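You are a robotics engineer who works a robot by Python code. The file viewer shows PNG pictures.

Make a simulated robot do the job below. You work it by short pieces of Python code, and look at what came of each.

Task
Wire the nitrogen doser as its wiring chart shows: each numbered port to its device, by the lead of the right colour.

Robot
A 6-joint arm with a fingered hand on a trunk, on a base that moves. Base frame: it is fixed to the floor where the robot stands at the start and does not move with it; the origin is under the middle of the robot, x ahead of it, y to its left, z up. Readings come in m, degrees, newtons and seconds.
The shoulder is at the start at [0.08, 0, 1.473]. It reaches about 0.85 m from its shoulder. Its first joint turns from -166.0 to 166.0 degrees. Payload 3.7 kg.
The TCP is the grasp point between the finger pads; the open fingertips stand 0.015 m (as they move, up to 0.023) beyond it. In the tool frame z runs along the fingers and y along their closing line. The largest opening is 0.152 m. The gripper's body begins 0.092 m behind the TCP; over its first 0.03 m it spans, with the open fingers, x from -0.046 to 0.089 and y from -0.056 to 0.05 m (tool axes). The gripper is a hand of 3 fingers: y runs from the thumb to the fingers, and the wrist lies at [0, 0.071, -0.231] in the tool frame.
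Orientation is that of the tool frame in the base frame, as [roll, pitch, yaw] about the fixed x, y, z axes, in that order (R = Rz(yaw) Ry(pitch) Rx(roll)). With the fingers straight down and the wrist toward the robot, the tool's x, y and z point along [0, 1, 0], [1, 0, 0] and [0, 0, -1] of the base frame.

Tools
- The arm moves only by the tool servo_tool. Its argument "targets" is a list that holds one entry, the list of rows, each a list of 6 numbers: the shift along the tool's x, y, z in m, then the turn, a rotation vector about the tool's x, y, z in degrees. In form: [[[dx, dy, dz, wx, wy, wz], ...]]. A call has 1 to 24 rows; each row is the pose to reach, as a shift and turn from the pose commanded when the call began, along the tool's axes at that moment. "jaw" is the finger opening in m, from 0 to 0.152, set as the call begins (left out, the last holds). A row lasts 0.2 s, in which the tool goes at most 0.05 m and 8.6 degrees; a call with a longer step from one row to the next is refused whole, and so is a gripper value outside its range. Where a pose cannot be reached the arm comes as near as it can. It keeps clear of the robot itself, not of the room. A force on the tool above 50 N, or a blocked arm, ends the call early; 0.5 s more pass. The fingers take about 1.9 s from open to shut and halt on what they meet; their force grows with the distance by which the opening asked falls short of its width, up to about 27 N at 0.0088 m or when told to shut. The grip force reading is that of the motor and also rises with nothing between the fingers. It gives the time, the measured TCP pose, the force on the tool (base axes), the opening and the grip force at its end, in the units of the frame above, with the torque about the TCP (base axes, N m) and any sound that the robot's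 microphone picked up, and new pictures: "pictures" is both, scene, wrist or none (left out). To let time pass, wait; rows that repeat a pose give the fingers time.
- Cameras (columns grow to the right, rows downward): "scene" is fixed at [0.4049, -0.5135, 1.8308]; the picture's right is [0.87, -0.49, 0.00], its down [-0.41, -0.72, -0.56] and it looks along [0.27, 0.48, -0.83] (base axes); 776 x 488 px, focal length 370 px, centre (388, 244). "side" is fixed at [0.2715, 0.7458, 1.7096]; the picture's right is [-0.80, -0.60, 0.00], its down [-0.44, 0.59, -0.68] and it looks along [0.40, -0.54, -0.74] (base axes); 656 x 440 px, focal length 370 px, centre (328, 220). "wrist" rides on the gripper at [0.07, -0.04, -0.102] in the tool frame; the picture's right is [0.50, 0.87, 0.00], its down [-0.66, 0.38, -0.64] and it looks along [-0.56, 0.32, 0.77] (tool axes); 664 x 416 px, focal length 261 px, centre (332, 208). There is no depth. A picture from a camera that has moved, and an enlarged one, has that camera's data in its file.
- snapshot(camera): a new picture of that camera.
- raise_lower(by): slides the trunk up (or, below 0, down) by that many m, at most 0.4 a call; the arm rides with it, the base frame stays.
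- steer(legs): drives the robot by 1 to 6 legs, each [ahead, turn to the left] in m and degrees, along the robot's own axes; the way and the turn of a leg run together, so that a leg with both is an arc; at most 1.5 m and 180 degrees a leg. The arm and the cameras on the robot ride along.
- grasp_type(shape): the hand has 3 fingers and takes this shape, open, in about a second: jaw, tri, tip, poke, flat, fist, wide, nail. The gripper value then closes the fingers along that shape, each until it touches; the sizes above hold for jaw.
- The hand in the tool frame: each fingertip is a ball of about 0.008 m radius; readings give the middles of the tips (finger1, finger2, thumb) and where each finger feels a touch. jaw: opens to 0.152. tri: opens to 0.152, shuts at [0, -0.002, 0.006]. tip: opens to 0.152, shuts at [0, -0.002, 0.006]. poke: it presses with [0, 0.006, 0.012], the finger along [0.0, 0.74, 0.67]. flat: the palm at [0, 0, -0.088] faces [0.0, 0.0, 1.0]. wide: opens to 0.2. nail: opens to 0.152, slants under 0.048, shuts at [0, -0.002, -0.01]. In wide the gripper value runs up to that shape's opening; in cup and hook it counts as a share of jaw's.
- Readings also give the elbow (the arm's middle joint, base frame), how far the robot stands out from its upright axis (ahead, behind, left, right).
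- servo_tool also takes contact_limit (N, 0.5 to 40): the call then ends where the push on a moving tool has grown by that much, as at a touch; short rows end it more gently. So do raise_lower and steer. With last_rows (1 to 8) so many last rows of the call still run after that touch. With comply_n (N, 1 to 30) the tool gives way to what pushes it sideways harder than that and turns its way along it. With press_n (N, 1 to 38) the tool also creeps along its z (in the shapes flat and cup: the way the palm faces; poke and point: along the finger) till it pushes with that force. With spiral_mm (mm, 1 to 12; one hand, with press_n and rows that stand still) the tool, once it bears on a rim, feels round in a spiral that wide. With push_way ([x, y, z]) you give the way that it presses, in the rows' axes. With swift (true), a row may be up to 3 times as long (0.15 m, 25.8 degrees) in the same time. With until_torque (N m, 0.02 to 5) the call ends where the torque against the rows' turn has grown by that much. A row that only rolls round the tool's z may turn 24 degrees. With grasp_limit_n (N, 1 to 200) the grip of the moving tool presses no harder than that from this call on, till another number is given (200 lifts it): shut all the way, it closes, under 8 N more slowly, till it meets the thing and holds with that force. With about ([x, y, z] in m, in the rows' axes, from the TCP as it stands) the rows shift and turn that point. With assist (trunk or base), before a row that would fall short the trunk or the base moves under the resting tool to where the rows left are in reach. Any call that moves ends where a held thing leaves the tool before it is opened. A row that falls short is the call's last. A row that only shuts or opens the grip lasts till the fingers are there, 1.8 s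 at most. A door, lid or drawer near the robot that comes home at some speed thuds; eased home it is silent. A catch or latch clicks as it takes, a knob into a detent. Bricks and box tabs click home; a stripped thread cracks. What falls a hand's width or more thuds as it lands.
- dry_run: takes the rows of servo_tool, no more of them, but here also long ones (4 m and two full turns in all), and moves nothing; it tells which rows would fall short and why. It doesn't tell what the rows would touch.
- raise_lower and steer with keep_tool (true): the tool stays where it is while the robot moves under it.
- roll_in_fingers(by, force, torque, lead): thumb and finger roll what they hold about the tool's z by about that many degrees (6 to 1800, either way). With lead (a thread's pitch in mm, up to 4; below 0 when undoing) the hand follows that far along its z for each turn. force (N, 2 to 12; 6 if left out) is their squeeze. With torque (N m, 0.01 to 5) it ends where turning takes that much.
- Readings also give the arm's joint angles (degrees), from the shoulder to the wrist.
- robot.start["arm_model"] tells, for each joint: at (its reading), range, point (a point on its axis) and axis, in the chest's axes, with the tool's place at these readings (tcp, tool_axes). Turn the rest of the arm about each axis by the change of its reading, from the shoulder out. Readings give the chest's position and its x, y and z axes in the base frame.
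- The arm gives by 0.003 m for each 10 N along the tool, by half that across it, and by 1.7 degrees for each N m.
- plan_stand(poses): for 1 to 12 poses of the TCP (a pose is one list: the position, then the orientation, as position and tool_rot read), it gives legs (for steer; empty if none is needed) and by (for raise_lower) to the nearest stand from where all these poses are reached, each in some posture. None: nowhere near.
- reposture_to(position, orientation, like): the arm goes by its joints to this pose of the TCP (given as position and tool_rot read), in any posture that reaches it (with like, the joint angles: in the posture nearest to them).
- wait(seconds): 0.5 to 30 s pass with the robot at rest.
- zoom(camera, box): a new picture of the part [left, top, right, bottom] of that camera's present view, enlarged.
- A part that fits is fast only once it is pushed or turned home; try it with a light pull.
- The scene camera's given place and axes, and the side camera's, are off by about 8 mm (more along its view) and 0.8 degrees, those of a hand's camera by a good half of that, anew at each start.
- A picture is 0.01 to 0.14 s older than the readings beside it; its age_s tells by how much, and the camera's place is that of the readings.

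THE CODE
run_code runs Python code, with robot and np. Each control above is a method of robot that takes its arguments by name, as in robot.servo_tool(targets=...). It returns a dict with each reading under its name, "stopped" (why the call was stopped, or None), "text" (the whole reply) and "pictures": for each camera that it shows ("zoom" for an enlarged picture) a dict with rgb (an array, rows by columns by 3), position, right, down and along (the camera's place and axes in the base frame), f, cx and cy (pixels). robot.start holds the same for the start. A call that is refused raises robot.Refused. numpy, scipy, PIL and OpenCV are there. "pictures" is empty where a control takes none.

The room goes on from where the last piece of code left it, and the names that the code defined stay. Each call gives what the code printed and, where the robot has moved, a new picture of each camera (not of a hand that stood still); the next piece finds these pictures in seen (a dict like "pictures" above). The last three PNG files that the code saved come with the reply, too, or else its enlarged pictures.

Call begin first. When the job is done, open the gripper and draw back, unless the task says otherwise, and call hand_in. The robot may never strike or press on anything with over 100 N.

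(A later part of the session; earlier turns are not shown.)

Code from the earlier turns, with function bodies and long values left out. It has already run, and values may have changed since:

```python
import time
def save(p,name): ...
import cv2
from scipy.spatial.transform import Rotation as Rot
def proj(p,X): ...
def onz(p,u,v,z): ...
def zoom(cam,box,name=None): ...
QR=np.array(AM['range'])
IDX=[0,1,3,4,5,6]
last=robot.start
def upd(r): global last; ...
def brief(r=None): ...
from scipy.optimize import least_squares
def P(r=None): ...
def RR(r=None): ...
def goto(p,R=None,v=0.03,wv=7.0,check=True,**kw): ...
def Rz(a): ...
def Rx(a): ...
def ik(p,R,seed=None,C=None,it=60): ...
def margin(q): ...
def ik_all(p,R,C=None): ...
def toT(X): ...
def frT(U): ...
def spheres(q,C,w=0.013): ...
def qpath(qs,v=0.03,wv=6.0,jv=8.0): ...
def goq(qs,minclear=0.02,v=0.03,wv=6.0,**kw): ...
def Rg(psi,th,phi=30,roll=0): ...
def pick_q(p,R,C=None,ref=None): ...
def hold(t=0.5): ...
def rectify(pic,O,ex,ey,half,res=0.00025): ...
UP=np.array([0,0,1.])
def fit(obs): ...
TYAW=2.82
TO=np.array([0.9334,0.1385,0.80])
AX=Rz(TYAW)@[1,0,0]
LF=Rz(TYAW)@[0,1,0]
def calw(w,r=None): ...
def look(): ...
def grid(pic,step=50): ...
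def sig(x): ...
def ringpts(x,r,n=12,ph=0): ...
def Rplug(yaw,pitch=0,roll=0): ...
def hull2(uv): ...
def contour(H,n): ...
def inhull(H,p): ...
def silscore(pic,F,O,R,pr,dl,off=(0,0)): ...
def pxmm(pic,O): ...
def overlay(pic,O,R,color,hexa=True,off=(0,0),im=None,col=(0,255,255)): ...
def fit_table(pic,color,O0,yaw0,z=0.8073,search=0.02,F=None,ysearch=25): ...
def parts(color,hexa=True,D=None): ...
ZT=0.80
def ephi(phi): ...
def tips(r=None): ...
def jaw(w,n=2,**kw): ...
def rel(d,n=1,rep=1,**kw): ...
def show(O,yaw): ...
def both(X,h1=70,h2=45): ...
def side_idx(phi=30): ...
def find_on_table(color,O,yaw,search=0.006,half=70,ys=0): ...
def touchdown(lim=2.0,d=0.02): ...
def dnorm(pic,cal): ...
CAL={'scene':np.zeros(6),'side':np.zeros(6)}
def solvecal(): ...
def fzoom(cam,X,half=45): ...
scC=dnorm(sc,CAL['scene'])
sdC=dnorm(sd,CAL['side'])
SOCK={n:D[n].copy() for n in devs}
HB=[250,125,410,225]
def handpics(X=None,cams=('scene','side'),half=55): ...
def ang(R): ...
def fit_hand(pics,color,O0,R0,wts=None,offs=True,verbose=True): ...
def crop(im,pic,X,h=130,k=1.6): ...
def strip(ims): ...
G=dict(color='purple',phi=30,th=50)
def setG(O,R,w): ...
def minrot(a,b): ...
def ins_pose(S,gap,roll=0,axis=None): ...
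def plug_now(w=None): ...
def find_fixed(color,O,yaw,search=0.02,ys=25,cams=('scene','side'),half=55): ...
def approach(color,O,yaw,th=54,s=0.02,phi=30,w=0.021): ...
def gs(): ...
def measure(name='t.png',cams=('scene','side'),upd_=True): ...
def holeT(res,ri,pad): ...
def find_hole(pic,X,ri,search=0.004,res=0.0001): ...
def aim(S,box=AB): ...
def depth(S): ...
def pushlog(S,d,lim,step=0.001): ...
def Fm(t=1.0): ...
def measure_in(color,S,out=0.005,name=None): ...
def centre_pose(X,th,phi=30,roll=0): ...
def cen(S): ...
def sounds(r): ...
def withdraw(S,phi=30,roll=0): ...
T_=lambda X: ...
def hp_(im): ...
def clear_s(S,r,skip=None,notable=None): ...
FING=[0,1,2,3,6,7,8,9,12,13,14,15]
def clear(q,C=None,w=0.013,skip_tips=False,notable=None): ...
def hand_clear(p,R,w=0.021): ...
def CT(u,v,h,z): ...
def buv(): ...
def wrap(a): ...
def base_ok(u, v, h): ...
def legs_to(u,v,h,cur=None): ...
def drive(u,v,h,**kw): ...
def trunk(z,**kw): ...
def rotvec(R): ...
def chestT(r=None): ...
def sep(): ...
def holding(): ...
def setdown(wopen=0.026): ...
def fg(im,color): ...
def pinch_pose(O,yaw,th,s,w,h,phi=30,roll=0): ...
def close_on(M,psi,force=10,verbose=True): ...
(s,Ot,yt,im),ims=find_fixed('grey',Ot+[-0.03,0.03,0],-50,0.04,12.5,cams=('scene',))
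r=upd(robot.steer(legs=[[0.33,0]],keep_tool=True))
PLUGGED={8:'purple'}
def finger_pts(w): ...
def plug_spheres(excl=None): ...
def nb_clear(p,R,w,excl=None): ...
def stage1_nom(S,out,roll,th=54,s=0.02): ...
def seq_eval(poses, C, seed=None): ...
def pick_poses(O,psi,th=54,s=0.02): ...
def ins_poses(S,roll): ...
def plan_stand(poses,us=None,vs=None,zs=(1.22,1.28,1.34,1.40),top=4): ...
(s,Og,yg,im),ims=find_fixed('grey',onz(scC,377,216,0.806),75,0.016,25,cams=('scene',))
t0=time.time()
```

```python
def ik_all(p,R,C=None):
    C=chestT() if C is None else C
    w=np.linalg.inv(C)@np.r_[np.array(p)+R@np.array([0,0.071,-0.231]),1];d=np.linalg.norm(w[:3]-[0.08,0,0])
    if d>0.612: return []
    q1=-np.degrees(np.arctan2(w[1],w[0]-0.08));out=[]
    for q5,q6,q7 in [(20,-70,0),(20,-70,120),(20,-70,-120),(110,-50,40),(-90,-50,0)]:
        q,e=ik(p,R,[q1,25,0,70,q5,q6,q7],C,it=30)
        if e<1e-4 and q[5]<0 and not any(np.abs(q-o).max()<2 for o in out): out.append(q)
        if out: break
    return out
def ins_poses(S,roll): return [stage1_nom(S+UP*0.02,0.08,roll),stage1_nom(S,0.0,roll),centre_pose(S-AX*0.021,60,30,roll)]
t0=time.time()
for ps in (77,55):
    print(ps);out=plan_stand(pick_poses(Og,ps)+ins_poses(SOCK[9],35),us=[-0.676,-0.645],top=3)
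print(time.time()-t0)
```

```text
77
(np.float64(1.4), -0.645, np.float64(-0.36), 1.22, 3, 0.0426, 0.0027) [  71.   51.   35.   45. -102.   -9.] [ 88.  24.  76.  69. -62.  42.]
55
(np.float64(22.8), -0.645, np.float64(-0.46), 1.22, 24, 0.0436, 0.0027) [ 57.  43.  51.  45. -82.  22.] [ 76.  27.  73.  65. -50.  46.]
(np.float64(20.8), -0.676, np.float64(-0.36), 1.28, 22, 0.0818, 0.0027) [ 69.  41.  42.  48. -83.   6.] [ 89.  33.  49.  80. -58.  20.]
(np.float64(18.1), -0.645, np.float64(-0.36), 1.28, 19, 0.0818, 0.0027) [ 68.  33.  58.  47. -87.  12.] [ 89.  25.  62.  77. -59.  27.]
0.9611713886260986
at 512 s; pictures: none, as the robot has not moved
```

```python
def slide(v,**kw):
    # straight drive along the table with the heading trimmed first
    u0,v0,h0=buv();d=v-v0
    if abs(d)<0.02: return
    want=90-np.degrees(np.arctan2(np.clip(UB-u0,-0.04*abs(d),0.04*abs(d)),abs(d)))*np.sign(d)
    legs=([[0,float(want-h0)]] if abs(want-h0)>0.8 else [])+[[float(d),0]]
    r=upd(robot.steer(legs=legs,**kw));print('base',np.round(buv(),3),r['stopped'] or '')
UB=-0.665
def trunk_keep(z):
    d=z-last['chest position'][2]
    if abs(d)<0.01: return
    h=P()[2]-ZT
    if d<0 and h+d<0.11: goto(P()+UP*(0.11-h-d))
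    trunk(z)
def hover_over(O,psi,th,s,w,h=0.07,phi=30):
    p,R=pinch_pose(O,psi,th,s,w,h,phi,3);q=pick_q(p,R)
    if q is None: raise RuntimeError('no ik')
    q2=pick_q(p+UP*0.05,R,ref=q);q2=q if q2 is None or np.abs(q2-q).max()>40 else q2
    for mid in ([],[np.array([0,8,0,10,0,0,0.])],[np.array([0,5,0,25,0,0,0.])],[np.array([0,15,0,30,0,0,0.])]):
        qs=[np.clip((np.array(last['joint angles'])+q2)/2+m,QR[:,0],QR[:,1]) for m in mid]+[q2]
        Q=qpath(qs);C=chestT();ok=True
        for x in Q:
            S_,r_=spheres(x,C,0.027)
            if clear_s(S_,r_)[0]<0.02 or (S_[:,2]-r_).min()<ZT+min(0.05,h-0.015): ok=False;break
        if ok: break
    else: raise RuntimeError('no clear path')
    goq(qs+[q],minclear=0.015)
    if abs(last['gripper_width']-w)>0.0025 or last['gripper_force']>2: jaw(w,4,grasp_limit_n=200)
PK={}
def prepick(color,O,yaw,psi=None,s=0.02,th=54,fit=True):
    psi=yaw if psi is None else psi;w=0.021 if abs(wrap(psi-yaw))<8 else 0.027
    G.update(color=color,phi=30,th=th)
    M=np.array(O)-s*(Rz(yaw)@[1,0,0]);hover_over(M,psi,th,0,w)
    p,R=pinch_pose(M,psi,th,0,w,0.024,30,3);goto(p,R,v=0.015);hold()
    O2,y2,sc_,im=find_on_table(color,O,yaw,search=0.002);dd=(O2-O)@Rz(yaw)*1000
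    print('wrist fit: moved(a,l)',np.round(dd[:2],1),'yaw',round(y2,1),'score',round(sc_,2))
    PK.update(O=O2 if fit and sc_>0.2 and np.abs(dd).max()<4 else np.array(O),yaw=yaw,psi=psi,s=s,w=w,th=th)
    return im
def dopick(force=11):
    O,yaw,psi,s,w,th=[PK[k] for k in ('O','yaw','psi','s','w','th')]
    M=O-s*(Rz(yaw)@[1,0,0])+Rz(psi)@[0,-0.0005,0]
    p,R=pinch_pose(M,psi,th,0,w,0.016,30,3);goto(p,R,v=0.015)
    touchdown(3,0.014);hold();show(M,psi)
    if w>0.023: rel([0,0,-0.001],n=2,rep=2,jaw=0.021,grasp_limit_n=200);hold()
    rel([0,0,-0.003],n=2,rep=2,jaw=0.017,grasp_limit_n=200);hold()
    rel([0,0,-0.002],n=2,rep=4,jaw=0.0,grasp_limit_n=force);hold();show(M,psi)
    rel([0,0,0.02],n=8);hold();gs()
    w_=look();mid=tips()[[1,2]].mean(0)
    setG(mid+(s-0.001)*(Rz(psi)@[1,0,0])-UP*0.004,Rplug(psi),w_)
slide(-0.40);trunk_keep(1.26)
im=prepick('grey',Og,yg,55,s=0.019);save(im,'t.png')
```

```text
base [-0.663 -0.399 91.18 ] 
wrist fit: moved(a,l) [0.6 2.6] yaw 79.3 score 0.3
at 527 s; pictures: scene, wrist, side, t.png
```

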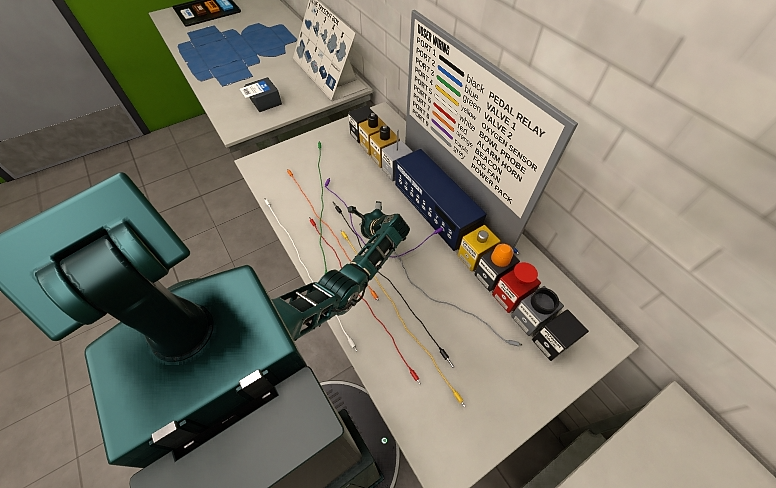

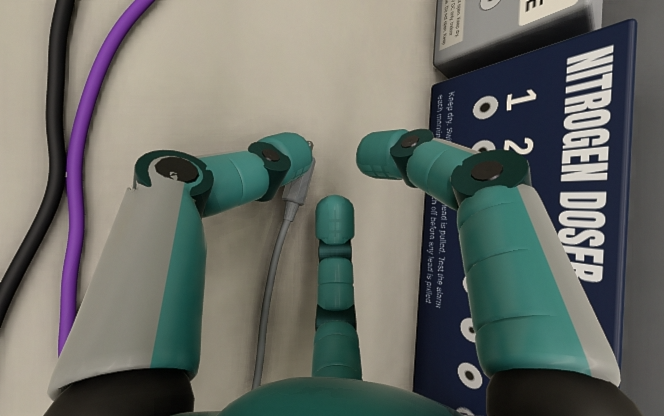

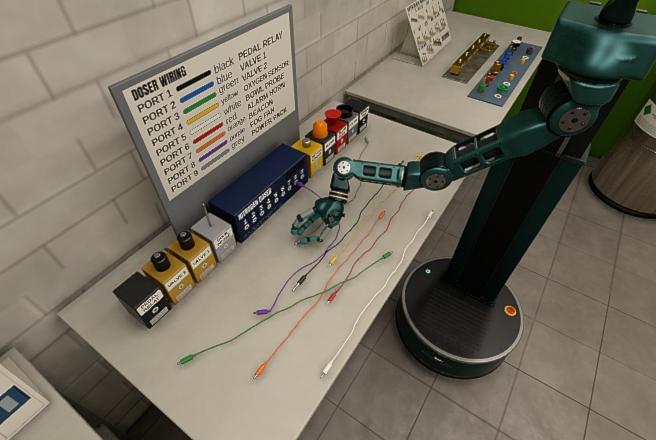

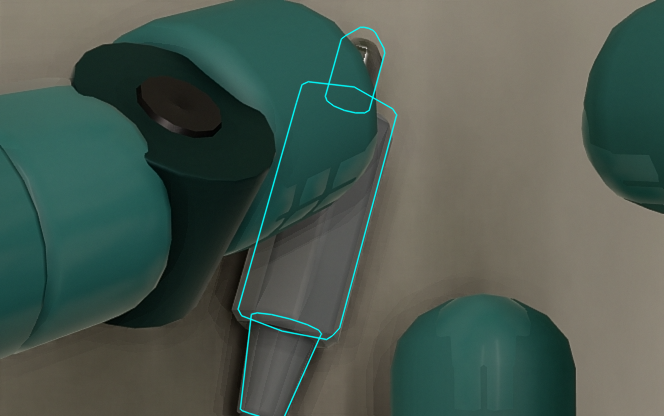

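```python
def carry(S,roll,gap=0.05,hi=0.085):
    G['roll']=roll
    pb,Rb=ins_pose(S,gap+0.025,roll);pb=pb+UP*(hi-0.05)
    pa=P().copy();pa[2]=max(pa[2],ZT+hi-0.02);goto(pa,RR(),v=0.008)
    goto(pb,Rb,v=0.01,wv=2.5);hold();gs()
    if not holding(): return False
    p,R=ins_pose(S,gap,roll);goto(p,R,v=0.008,wv=2.5);hold();gs();return holding()
dopick()
if holding() and carry(SOCK[9],35): O,R,hp,im=measure()
```

```text
w 0.0264 gf 0.1 F [0.5, 0.8, 2.2] touch [None, [-0.0266, 0.0091, 0.0111], None]
[[20.5, -2.2, 29.4], [2.0, -19.1, 4.0], [1.9, 16.7, 5.6]]
w 0.0149 gf 10.8 F [-0.4, -1.6, 5.5] touch [[-0.0023, -0.0003, 0.0079], [-0.0099, 0.0015, 0.0045], [-0.0029, -0.0097, 0.0064]]
[[2.7, -1.5, 13.8], [1.2, -11.9, 4.4], [2.0, 11.0, 4.7]]
grip w 0.0127 gf 5.1 sep 26.0 touch [0, 1, 1] F [0.5, 0.0, -0.3] 
grip w 0.0114 gf 4.5 sep 24.8 touch [0, 1, 1] F [0.4, 0.4, -0.6] 
grip w 0.0114 gf 5.1 sep 24.0 touch [0, 1, 1] F [-1.0, -0.1, 0.3] 
fit [-2.6  3.6 -1.8  2.2  9.5 -0.7 -0.4 -0.  -0.   0.1] score 0.347 yaw,pitch [ 7.3 -8.2]
in hand [-0.0007 -0.0044  0.0217] [0.379  0.2416 0.8933]
at 548 s; pictures: scene, wrist, side, t.png
```

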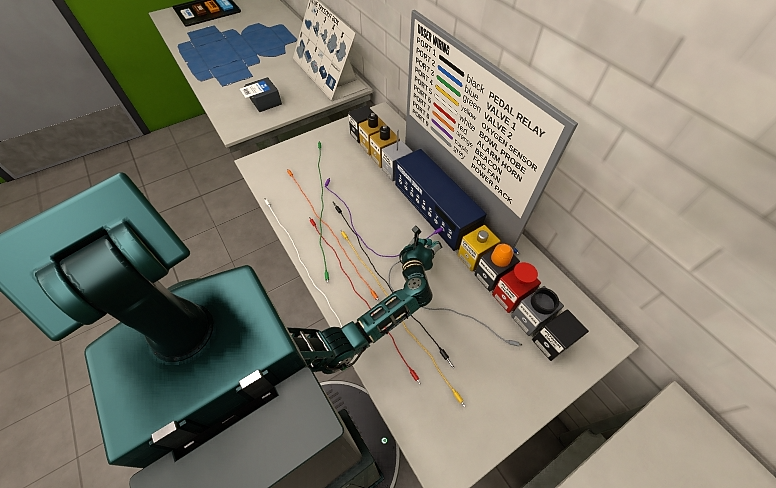

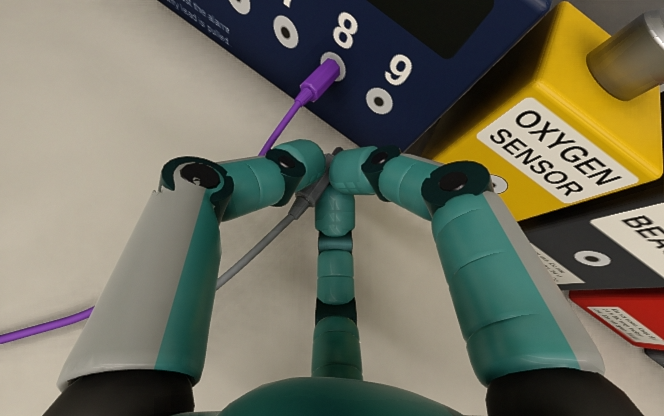

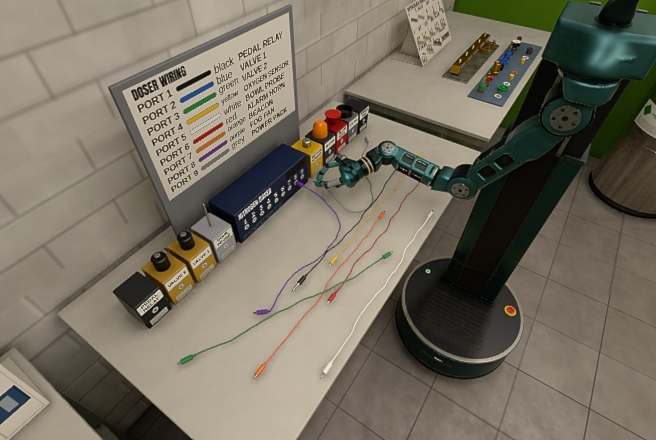

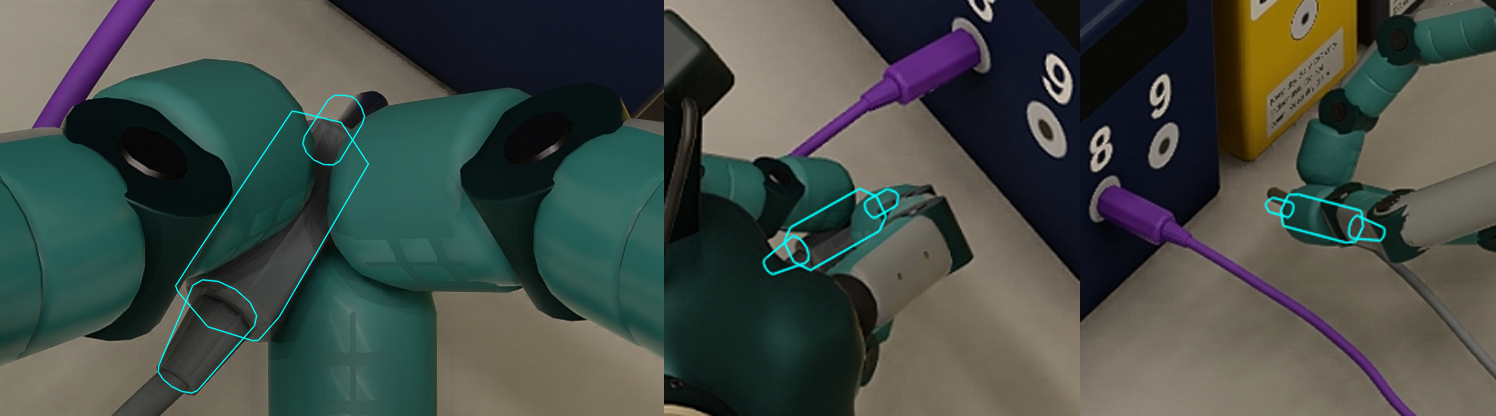

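```python
def views3():
    X=plug_now()[0]-0.015*AX
    V=[calw(zoom('wrist',[275,135,380,225])),fzoom('scene',X,20),fzoom('side',X,20)]
    save(strip([grid(np.clip(v['rgb'].astype(float)*1.35,0,255).astype(np.uint8)) for v in V]),'t.png');return V
V=views3();gs();print(last['fingertips'],last['touch'])
```

```text
grip w 0.0114 gf 5.1 sep 24.0 touch [0, 1, 1] F [-1.0, -0.1, 0.3] 
[[0.0054, 0.0042, 0.0033], [-0.0109, 0.0069, 0.0053], [0.0005, -0.0142, 0.0069]] [None, [-0.01, 0.0004, 0.0073], [-0.0042, -0.0105, 0.0074]]
at 548 s; pictures: none, as the robot has not moved
```

```python
def views3(gain=1.35):
    X=plug_now()[0]-0.015*AX
    V=[calw(zoom('wrist',[275,135,380,225])),fzoom('scene',X,25),fzoom('side',X,22)]
    for i,v in enumerate(V): save(grid(np.clip(v['rgb'].astype(float)*gain,0,255).astype(np.uint8)),'v%d.png'%i)
    return V
V=views3()
```

```text
at 548 s; pictures: v0.png, v1.png, v2.png
```

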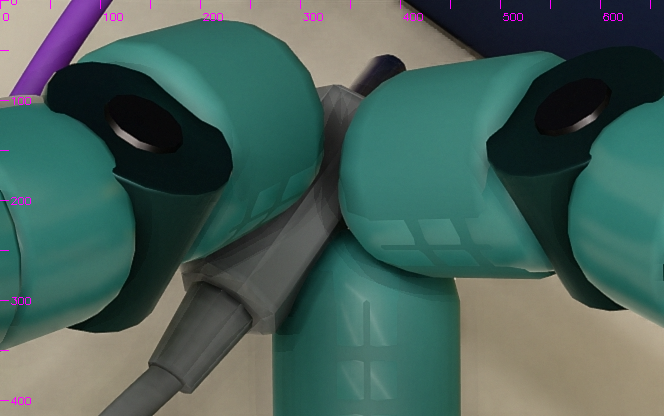

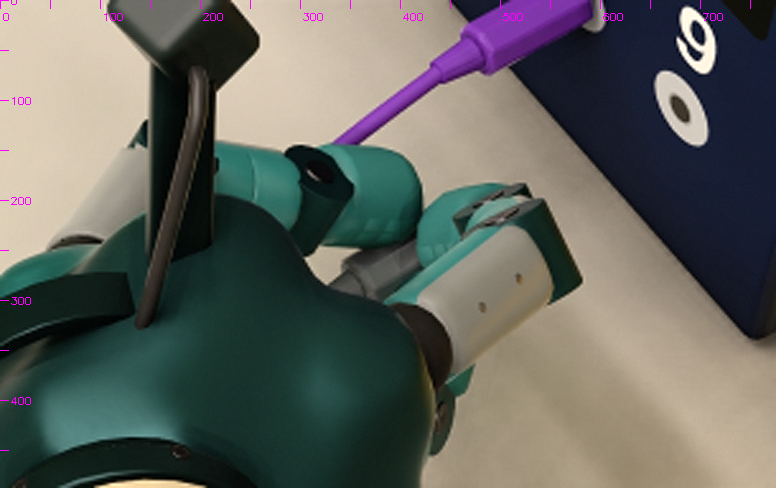

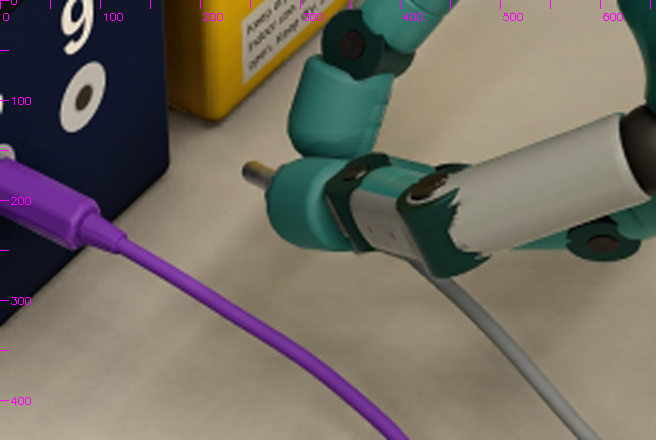

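```python
def plane_res(O,a,w):
    f=np.array(last['fingertips']);i,j=side_idx(G['phi']);A_,B_=w['p']+w['R']@f[i],w['p']+w['R']@f[j];n=(A_-B_)/np.linalg.norm(A_-B_);m=(A_+B_)/2
    X=O+a*((m-O)@a)
    return (X-m)@n*1000,np.degrees(np.arcsin(a@n)),np.linalg.norm(X-m)*1000,(m-O)@a*1000
def fit_pts(obs,w,color=None):
    color=color or G['color'];O0,R0=plug_now(w)
    def pose(x): return O0+R0@(x[:3]/1000),R0@Rot.from_rotvec([0,x[3],x[4]],degrees=True).as_matrix()
    def f(x):
        O,R=pose(x);r=[(proj(p,O+R[:,0]*a)-[u,v])/pxmm(p,O)/(0.25 if p is w else 0.6) for p,a,u,v in obs]
        pr=plane_res(O,R[:,0],w);return np.r_[np.concatenate(r),pr[0]/0.7,pr[1]/3]
    s=least_squares(f,np.zeros(5));O,R=pose(s.x);print('res',np.round(s.fun,1),'yaw,pitch',np.round(ang(R),1),'plane',np.round(plane_res(O,R[:,0],w),1))
    setG(O,R,w);return O,R
O,R=fit_pts([(V[0],0.0095,392,66),(V[0],-0.039,169,376),(V[0],-0.028,228,294),(V[2],0.0095,246,169),(V[1],-0.028,353,279)],V[0])
print(G['O'],G['R'][:,0])
save(strip([overlay(V[0],O,R,'grey')]+[crop(overlay(v,O,R,'grey'),v,O-0.015*AX,208,1) for v in V[1:]]),'t.png')
```

```text
res [ 1.2  0.   0.3 -0.1 -0.3  1.  -1.1  1.6 -0.1 -0.5 -2.2 -0.6] yaw,pitch [ 3.4 -1.6] plane [ -1.6  -1.8   4.6 -16.5]
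[ 0.0003 -0.0018  0.0222] [0.4839 0.2883 0.8263]
at 548 s; pictures: t.png
```

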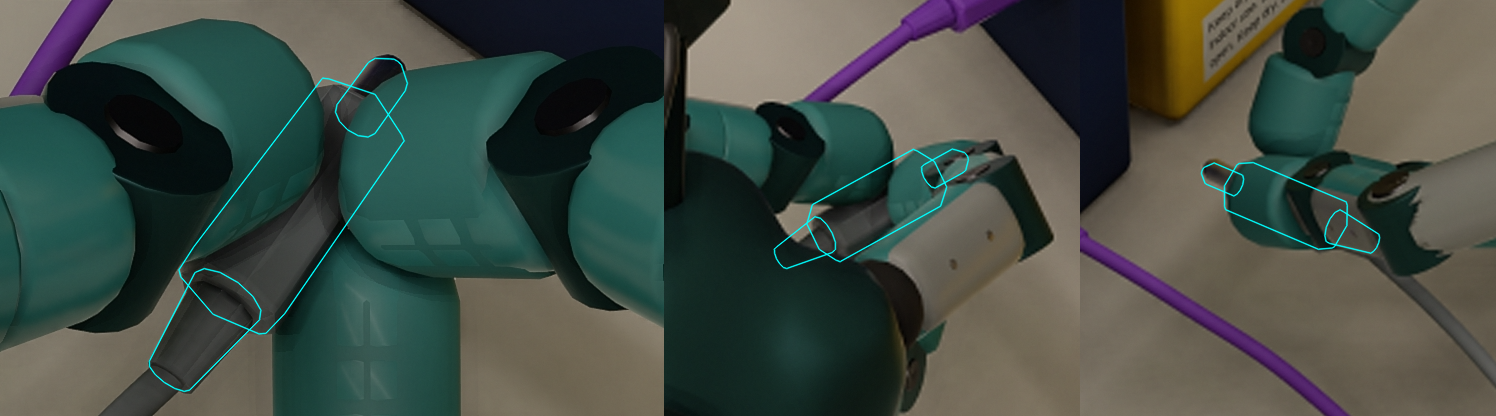

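```python
def lineup(S,gaps=(0.015,0.010)):
    p,R=ins_pose(S,gaps[0],G['roll']);goto(p,R,v=0.006,wv=2);hold();gs()
    e1,g1,s1,im1=aim(S)
    if s1<0.8: return None,[im1]
    rel(e1+AX*(g1-gaps[1]),n=3);hold()
    e2,g2,s2,im2=aim(S)
    return (e2 if s2>0.8 else 0*e2,g2),[im1,im2]
S=SOCK[9]
res,ims=lineup(S)
save(strip(ims),'t.png')
```

```text
grip w 0.0111 gf 5.2 sep 23.1 touch [0, 1, 1] F [-0.6, 0.5, -0.1] 
aim: hole score 0.96 seen-nominal [-0.   0.6 -0.6] gap 15.8 err(l,up) [ 1.15 -0.95] axis [ 2.9 -0. ]
aim: hole score 0.90 seen-nominal [ 0.   0.7 -0.4] gap 9.9 err(l,up) [-0.29 -0.17] axis [ 2.9 -0.1]
at 553 s; pictures: scene, wrist, side, t.png
```

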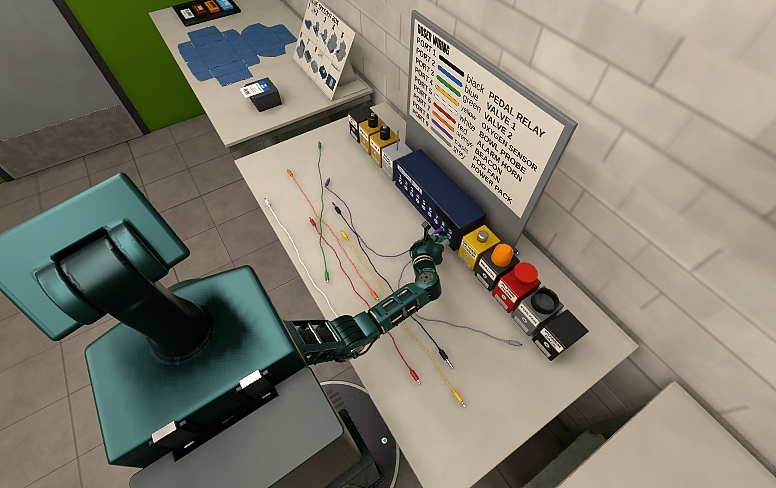

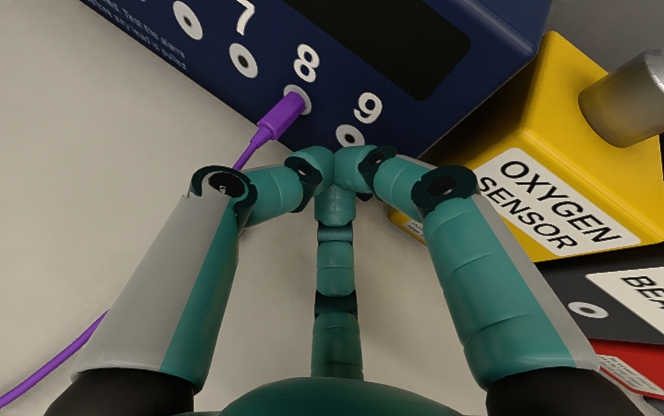

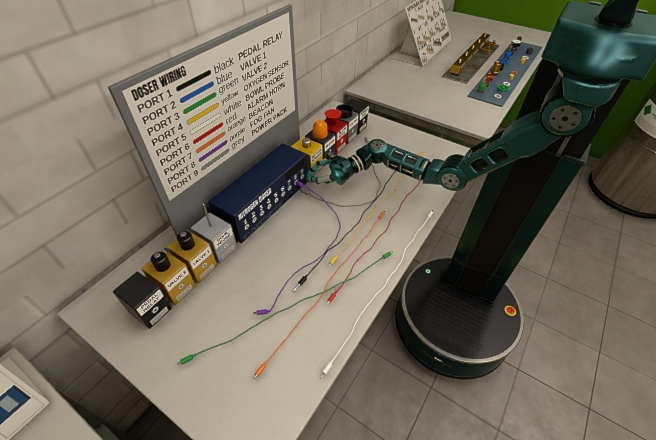

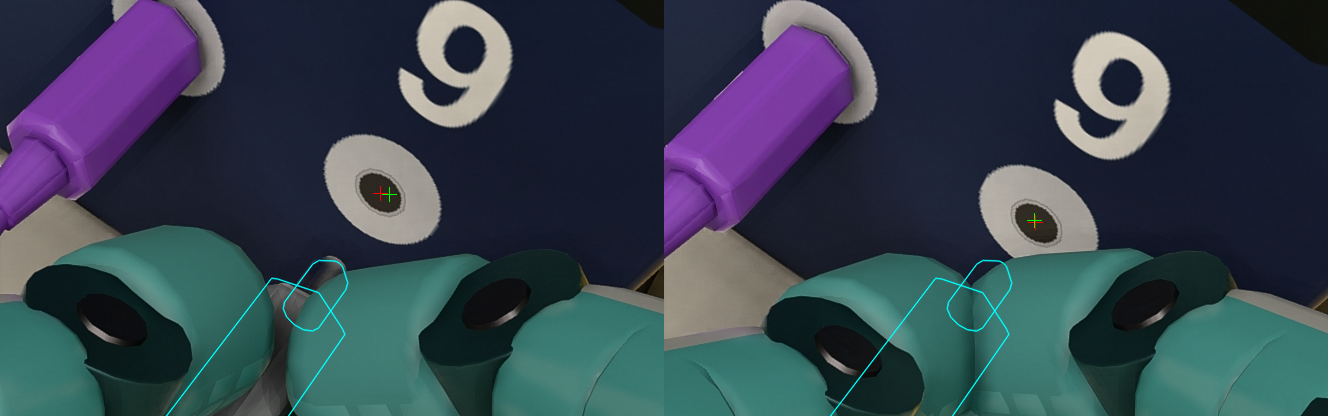

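```python
rel(-AX*0.03,n=4);jaw(0.021,3,grasp_limit_n=200)
p,R=centre_pose(S-AX*0.12+UP*0.09-LF*0.03,54,30,0);goto(p,R,v=0.015,wv=4);hold()
a=fzoom('scene',frT([-0.05,-0.15,0.006]),40);b=fzoom('side',frT([-0.05,-0.15,0.006]),35)
save(strip([grid(a),grid(b)]),'t.png')
```

```text
at 558 s; pictures: scene, wrist, side, t.png
```

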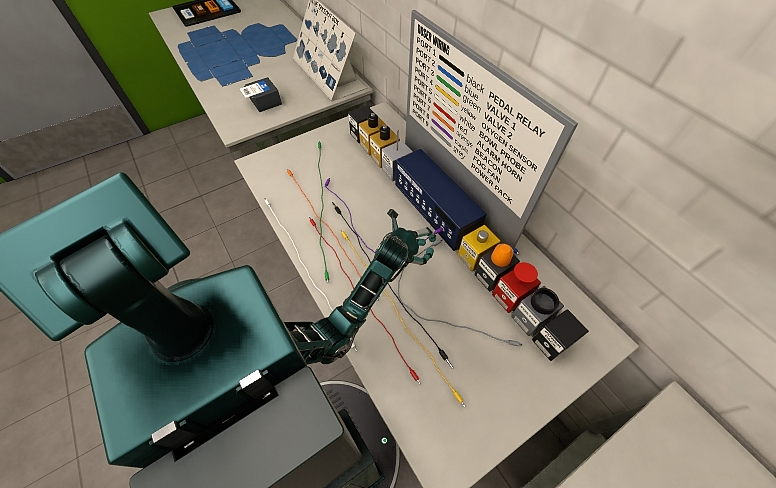

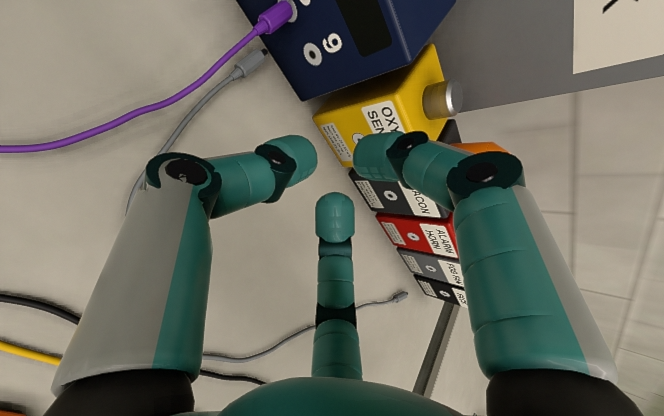

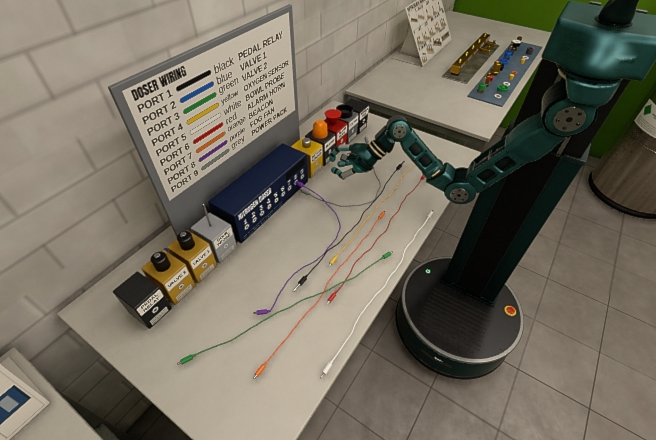

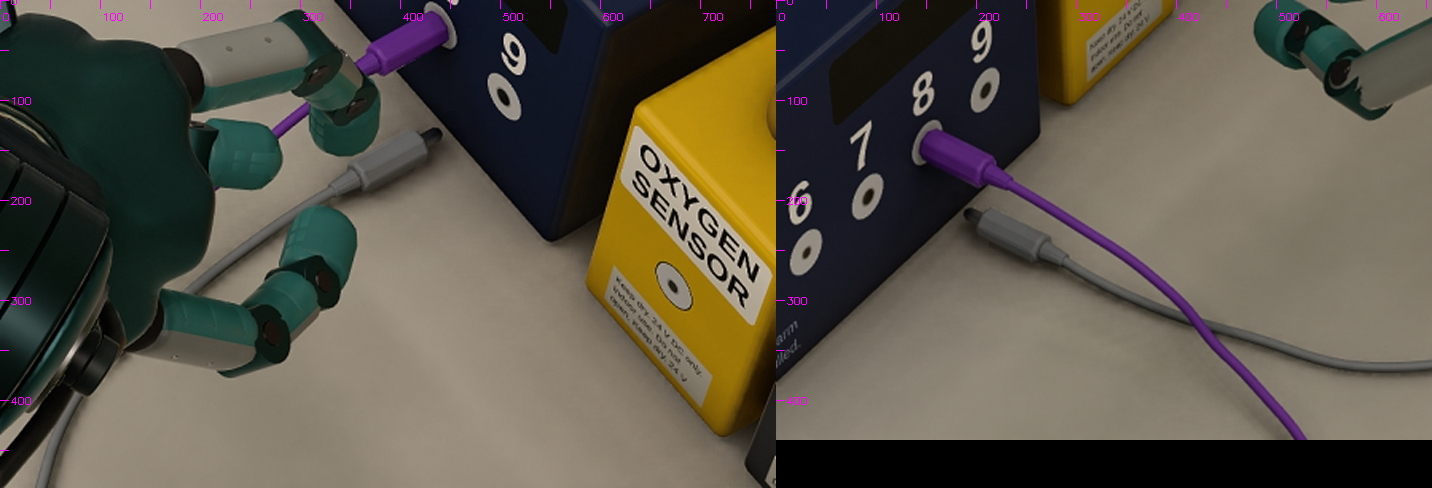

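```python
def tmap(u0,u1,v0,v1,res=0.001,cams=('scene','side'),z=0.002,name='map.png'):
    c=frT([(u0+u1)/2,(v0+v1)/2,z]);ims=[]
    for cam in cams:
        pc=scC if cam=='scene' else sdC
        uv=proj(pc,frT([[u,v,z] for u in (u0,u1) for v in (v0,v1)]));lo,hi=uv.min(0),uv.max(0);H,W=pc['rgb'].shape[:2]
        box=[max(0,lo[0]),max(0,lo[1]),min(W,hi[0]+1),min(H,hi[1]+1)]
        im=rectify(dnorm(zoom(cam,box),CAL[cam]),c,-LF,-AX,((v1-v0)/2,(u1-u0)/2),res)
        st=0.05 if v1-v0<0.8 else 0.1
        for u in np.arange(np.ceil(u0/st)*st,u1,st):
            y=int(round((u1-u)/res));cv2.putText(im,'%d'%round(u*1000),(1,y+4),0,0.35,(255,0,255),1)
            for v in np.arange(np.ceil(v0/st)*st,v1,st): cv2.circle(im,(int(round((v1-v)/res)),y),1,(255,0,255),-1)
        for v in np.arange(np.ceil(v0/st)*st,v1,st): cv2.putText(im,'%d'%round(v*1000),(int((v1-v)/res)-12,im.shape[0]-3),0,0.35,(255,0,255),1)
        ims.append(im)
    o=np.vstack(ims) if ims[0].shape[1]>950 else np.hstack(ims)
    save(o,name)
tmap(-0.34,0.02,-0.62,0.04,0.0008)
```

```text
at 558 s; pictures: map.png
```

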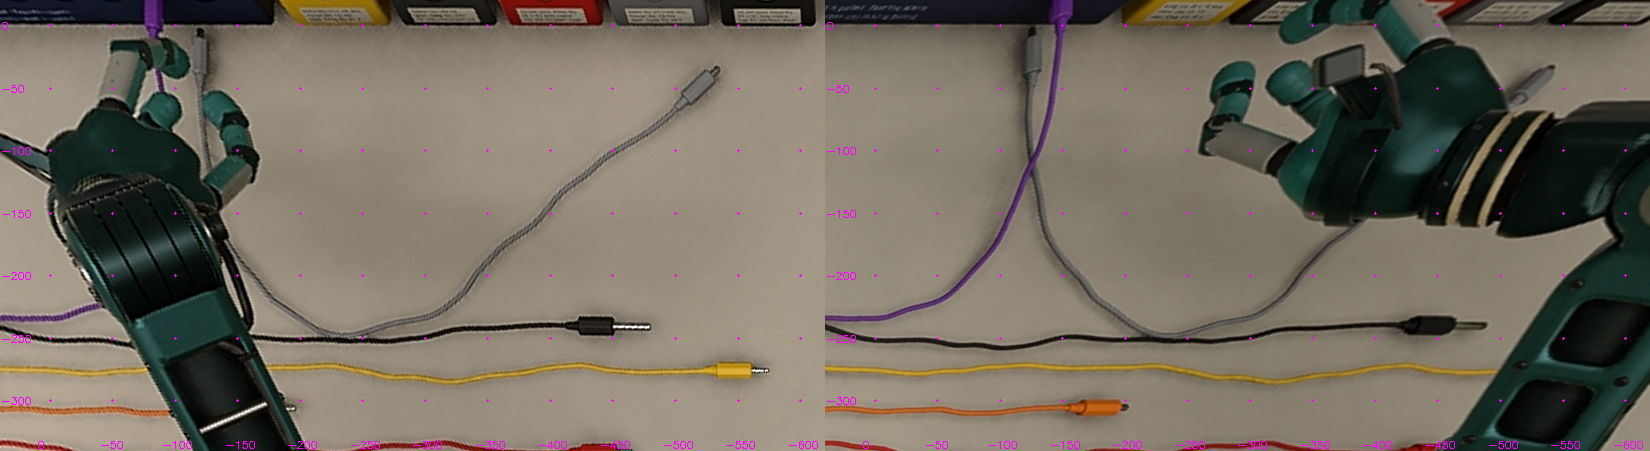

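```python
def ik_all(p,R,C=None,first=False):
    C=chestT() if C is None else C
    w=np.linalg.inv(C)@np.r_[np.array(p)+R@np.array([0,0.071,-0.231]),1];d=np.linalg.norm(w[:3]-[0.08,0,0])
    if d>0.612: return []
    q1=-np.degrees(np.arctan2(w[1],w[0]-0.08));out=[]
    for q5,q6,q7 in [(20,-70,0),(20,-70,120),(20,-70,-120),(115,-50,60),(-115,-50,-60),(65,35,115),(-65,35,-115),(0,30,0)]:
        q,e=ik(p,R,[q1,25,0,70,q5,q6,q7],C,it=30)
        if e<1e-4 and not any(np.abs(q-o).max()<2 for o in out): out.append(q)
    return out
print(last['joint angles'],buv())
Mc=frT([-0.195,-0.155,0.002])
for z_ in (1.18,1.26,1.34):
  for bv in (-0.55,-0.40,-0.25,-0.1):
    C=CT(-0.663,bv,90,z_)
    print(z_,bv,[(np.round(q[IDX]).astype(int).tolist(),clear(q,C,0.021,notable=FING)[0]) for q in ik_all(*pinch_pose(Mc,TYAW+35,54,0,0.021,0.008,270),C)],
     '| ins',[(np.round(q[IDX]).astype(int).tolist()) for q in ik_all(*centre_pose(SOCK[9]-AX*0.02,56,270,35),C)])
```

```text
[79.1, 22.8, 0.0, 108.9, 26.9, -94.1, 66.6] [-0.6628 -0.3994 91.18  ]
1.18 -0.55 [] | ins [[55, 37, 57, -93, -38, -55], [55, 37, 57, 87, 38, 125]]
1.18 -0.4 [([83, -1, 112, 62, -32, 124], 0.0202), ([83, -1, 112, -118, 32, -56], 0.0202)] | ins [[72, 23, 81, -68, -23, -80], [72, 23, 81, 112, 23, 100]]
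1.18 -0.25 [([112, 2, 108, 82, -58, 111], 0.02)] | ins [[92, 19, 87, -6, -12, -139]]
1.18 -0.1 [([133, 16, 90, 91, -78, 105], 0.0253)] | ins [[112, 25, 78, -112, 20, -30], [112, 25, 78, 68, -20, 150]]
1.26 -0.55 [([57, 7, 85, 144, -3, 36], 0.0423), ([57, 7, 85, -36, 3, -144], 0.0423)] | ins [[55, 48, 15, -125, -49, -12], [55, 48, 16, 56, 48, 167]]
1.26 -0.4 [([83, -2, 96, 92, -28, 89], 0.0423), ([83, -2, 96, -88, 28, -91], 0.0423)] | ins [[72, 24, 63, -111, -23, -34], [72, 24, 63, 69, 23, 146]]
1.26 -0.25 [([112, 1, 92, 93, -57, 91], 0.0423)] | ins [[92, 19, 70, 11, 6, -156]]
1.26 -0.1 [([133, 16, 72, 94, -78, 87], 0.0423)] | ins [[112, 26, 58, -62, 21, -83], [112, 26, 58, 118, -21, 97]]
1.34 -0.55 [] | ins []
1.34 -0.4 [([83, 1, 74, 122, -34, 55], 0.0423), ([83, 1, 74, -58, 34, -125], 0.0423)] | ins [[72, 38, 16, -149, -45, 10], [72, 38, 17, 31, 45, -170]]
1.34 -0.25 [([112, 5, 70, 104, -60, 69], 0.0423)] | ins [[92, 27, 39, 2, 29, -147]]
1.34 -0.1 [([133, 23, 43, 99, -81, 64], 0.0423)] | ins []
at 558 s; pictures: none, as the robot has not moved
```

```python
G.update(phi=270,th=54,color='grey')
ps=TYAW+35
p,R=pinch_pose(Mc,ps,54,0,0.021,0.07,270);q,e=ik(p,R,[83,5,0,100,92,-35,89]);print(q,e)
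print([round(min(spheres(x,chestT(),0.021)[0][:,2]-spheres(x,chestT(),0.021)[1])-ZT,3) for x in qpath([q])])
goq([q],minclear=0.03)
p,R=pinch_pose(Mc,ps,54,0,0.021,0.02,270);goto(p,R,v=0.012);hold();brief();show(Mc,ps)
w=look();im=w['rgb'].copy();cv2.drawMarker(im,tuple(proj(w,Mc).astype(int).tolist()),(255,0,0),cv2.MARKER_CROSS,12,1);save(im,'t.png')
```

```text
[ 84.801   -1.7478   0.     108.497   68.7795 -30.8162 116.5093] 5.67514999702392e-06
[np.float64(0.085), np.float64(0.082), np.float64(0.078), np.float64(0.075), np.float64(0.072), np.float64(0.069), np.float64(0.067), np.float64(0.064), np.float64(0.062), np.float64(0.06), np.float64(0.058), np.float64(0.056), np.float64(0.054), np.float64(0.053), np.float64(0.051), np.float64(0.05), np.float64(0.049), np.float64(0.048), np.float64(0.048)]
t 564.4 p [ 0.7488 -0.0269  0.8306] rot [-126.2, 0.1, -52.2] F [0.7, 0.4, -0.6] M [0.0, -0.03, -0.01] w 0.0207 gf 0.1 q [84.9, -2.0, 0.0, 97.9, 87.3, -28.6, 95.3] stop None
w 0.0207 gf 0.1 F [0.7, 0.4, -0.6] touch None
[[0.1, -17.6, 17.2], [1.3, 13.9, 17.7], [17.4, -2.6, 40.1]]
at 564 s; pictures: scene, wrist, side, t.png
```

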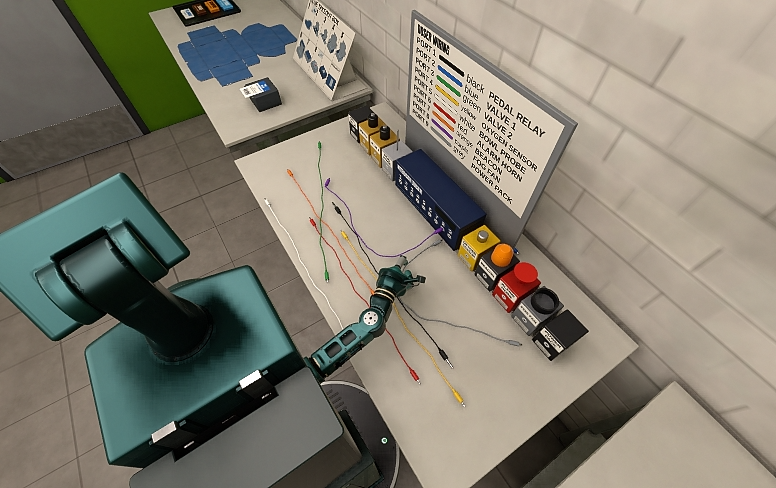

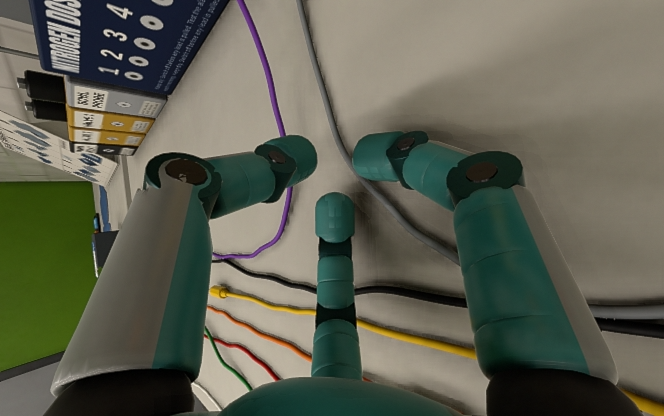

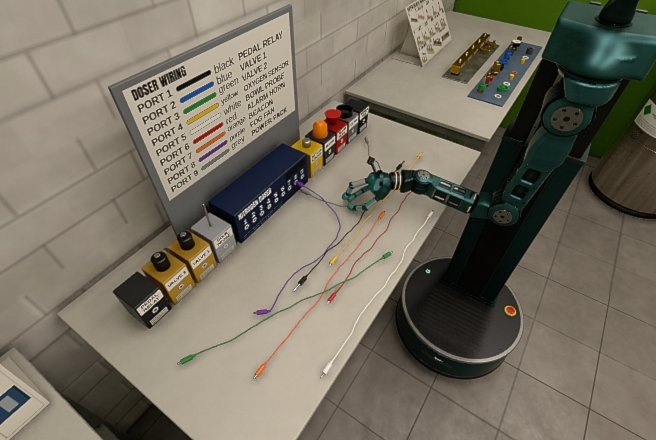

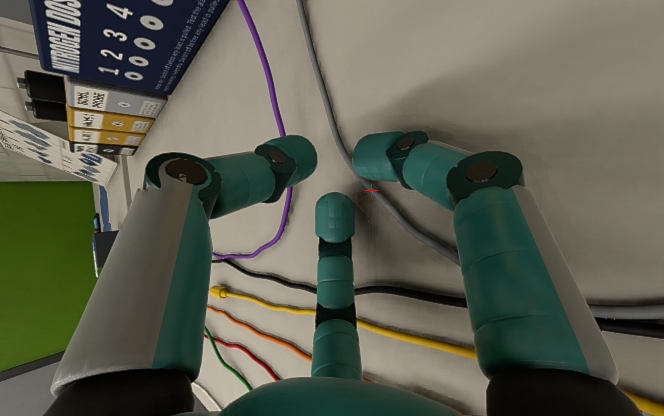

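```python
rel(Rz(ps)@[0,0.0015,-0.006],n=2)
touchdown(3,0.012);hold();show(Mc,ps)
rel([0,0,-0.003],n=2,rep=2,jaw=0.013);hold();show(Mc,ps)
rel([0,0,-0.002],n=2,rep=4,jaw=0.0,grasp_limit_n=8);hold();show(Mc,ps)
save(zoom('wrist',HB),'t.png')
```

```text
w 0.02 gf 0.1 F [-0.9, -0.5, 0.9] touch [[0.0193, 0.0159, 0.0124], None, None]
[[-0.7, -15.5, 6.3], [-0.0, 17.1, 6.3], [15.9, 0.7, 28.8]]
w 0.0127 gf 0.1 F [0.3, -0.3, 2.6] touch [[0.0142, 0.014, 0.0119], [-0.0137, 0.0141, 0.0113], None]
[[1.9, -11.1, 5.9], [1.8, 13.0, 6.1], [14.4, 1.0, 23.6]]
w 0.0 gf 7.4 F [-0.7, 0.5, 2.5] touch None
[[4.0, -4.8, 7.2], [5.3, 7.5, 7.7], [10.9, 1.2, 15.9]]
at 571 s; pictures: scene, wrist, side, t.png
```

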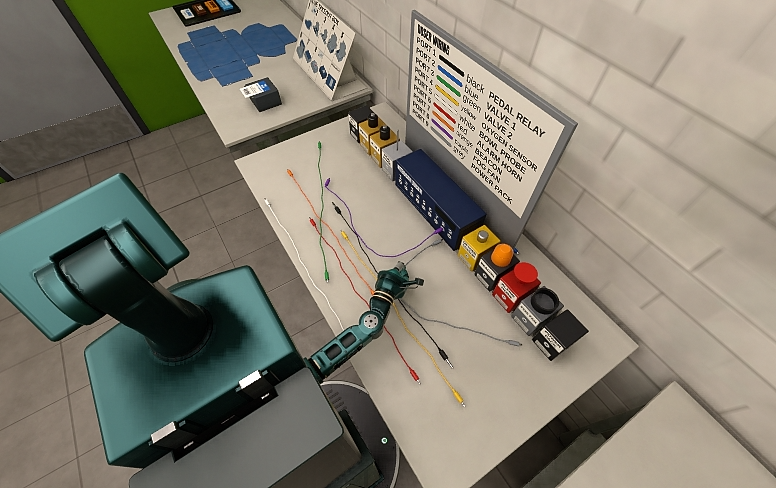

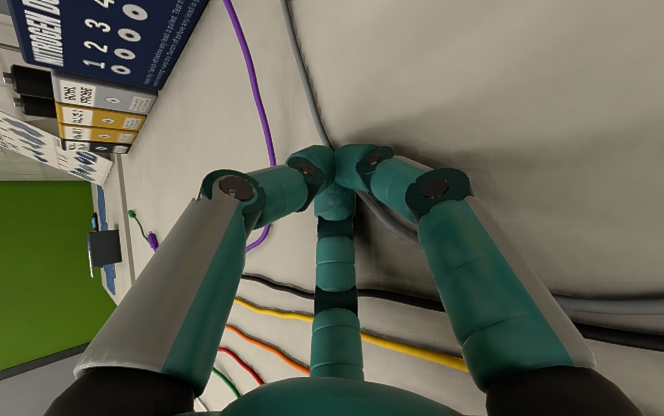

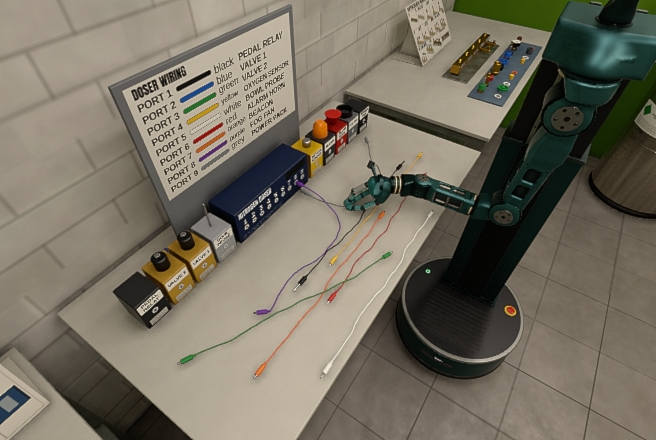

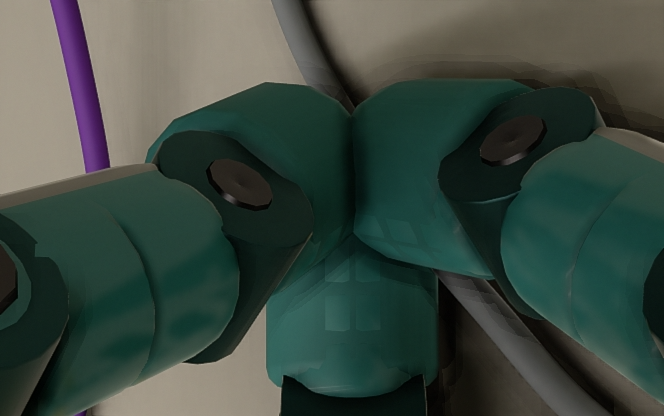

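```python
mid=tips()[[0,1]].mean(0);mt=RR().T@(mid-P());R=Rg(ps,45,270)
goto(mid+UP*0.001-R@mt,R,wv=3);hold();show(Mc,ps)
r=rel([0,0,-0.005],n=5,rep=0,contact_limit=2.5);hold();show(Mc,ps)
for k in range(2):
    r=rel(-0.05*LF-0.003*AX,n=10,contact_limit=8);hold();show(Mc,ps);print(r['stopped'])
save(fzoom('side',frT([-0.1,-0.17,0]),50),'t.png')
```

```text
w 0.0 gf 8.2 F [-1.3, -0.8, 3.1] touch None
[[5.0, -4.5, 7.4], [6.4, 7.8, 7.5], [13.2, 1.5, 14.8]]
w 0.0 gf 7.8 F [-0.4, 0.0, 1.9] touch None
[[4.6, -4.7, 7.4], [6.0, 7.6, 7.6], [12.8, 1.3, 14.9]]
w 0.0 gf 8.1 F [-0.4, 0.6, 1.8] touch None
[[-26.2, -44.4, 9.0], [-24.8, -32.1, 9.1], [-18.1, -38.4, 16.4]]
None
w 0.0 gf 7.8 F [-0.1, 0.0, 0.3] touch None
[[-57.7, -83.5, 7.4], [-56.3, -71.2, 7.5], [-49.5, -77.5, 14.8]]
None
at 585 s; pictures: scene, wrist, side, t.png
```

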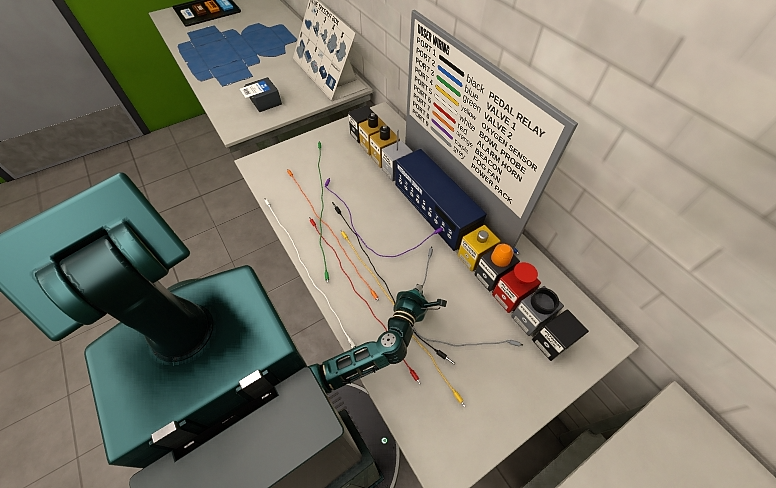

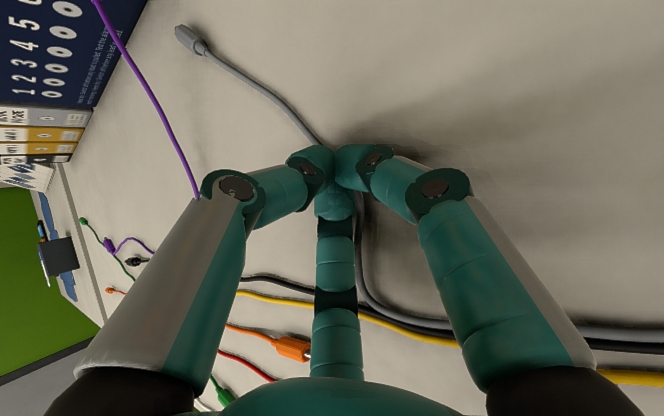

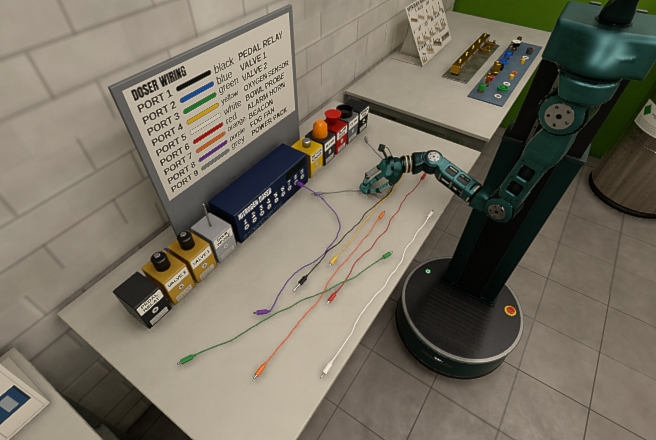

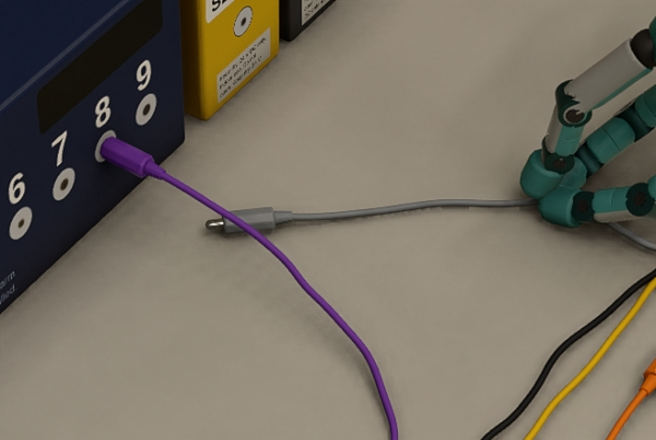

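```python
r=rel(-0.06*LF+0.005*AX-0.0005*UP,n=12,contact_limit=8);hold();print(last['contact_force'])
rel([0,0,0.004],n=2,rep=3,jaw=0.021,grasp_limit_n=200);rel([0,0,0.07],n=6)
goto(P()-0.06*LF-0.03*AX+0.02*UP);hold()
tmap(-0.34,0.02,-0.62,0.04,0.0008)
```

```text
[0.1, 0.8, 2.7]
at 595 s; pictures: scene, wrist, side, map.png
```

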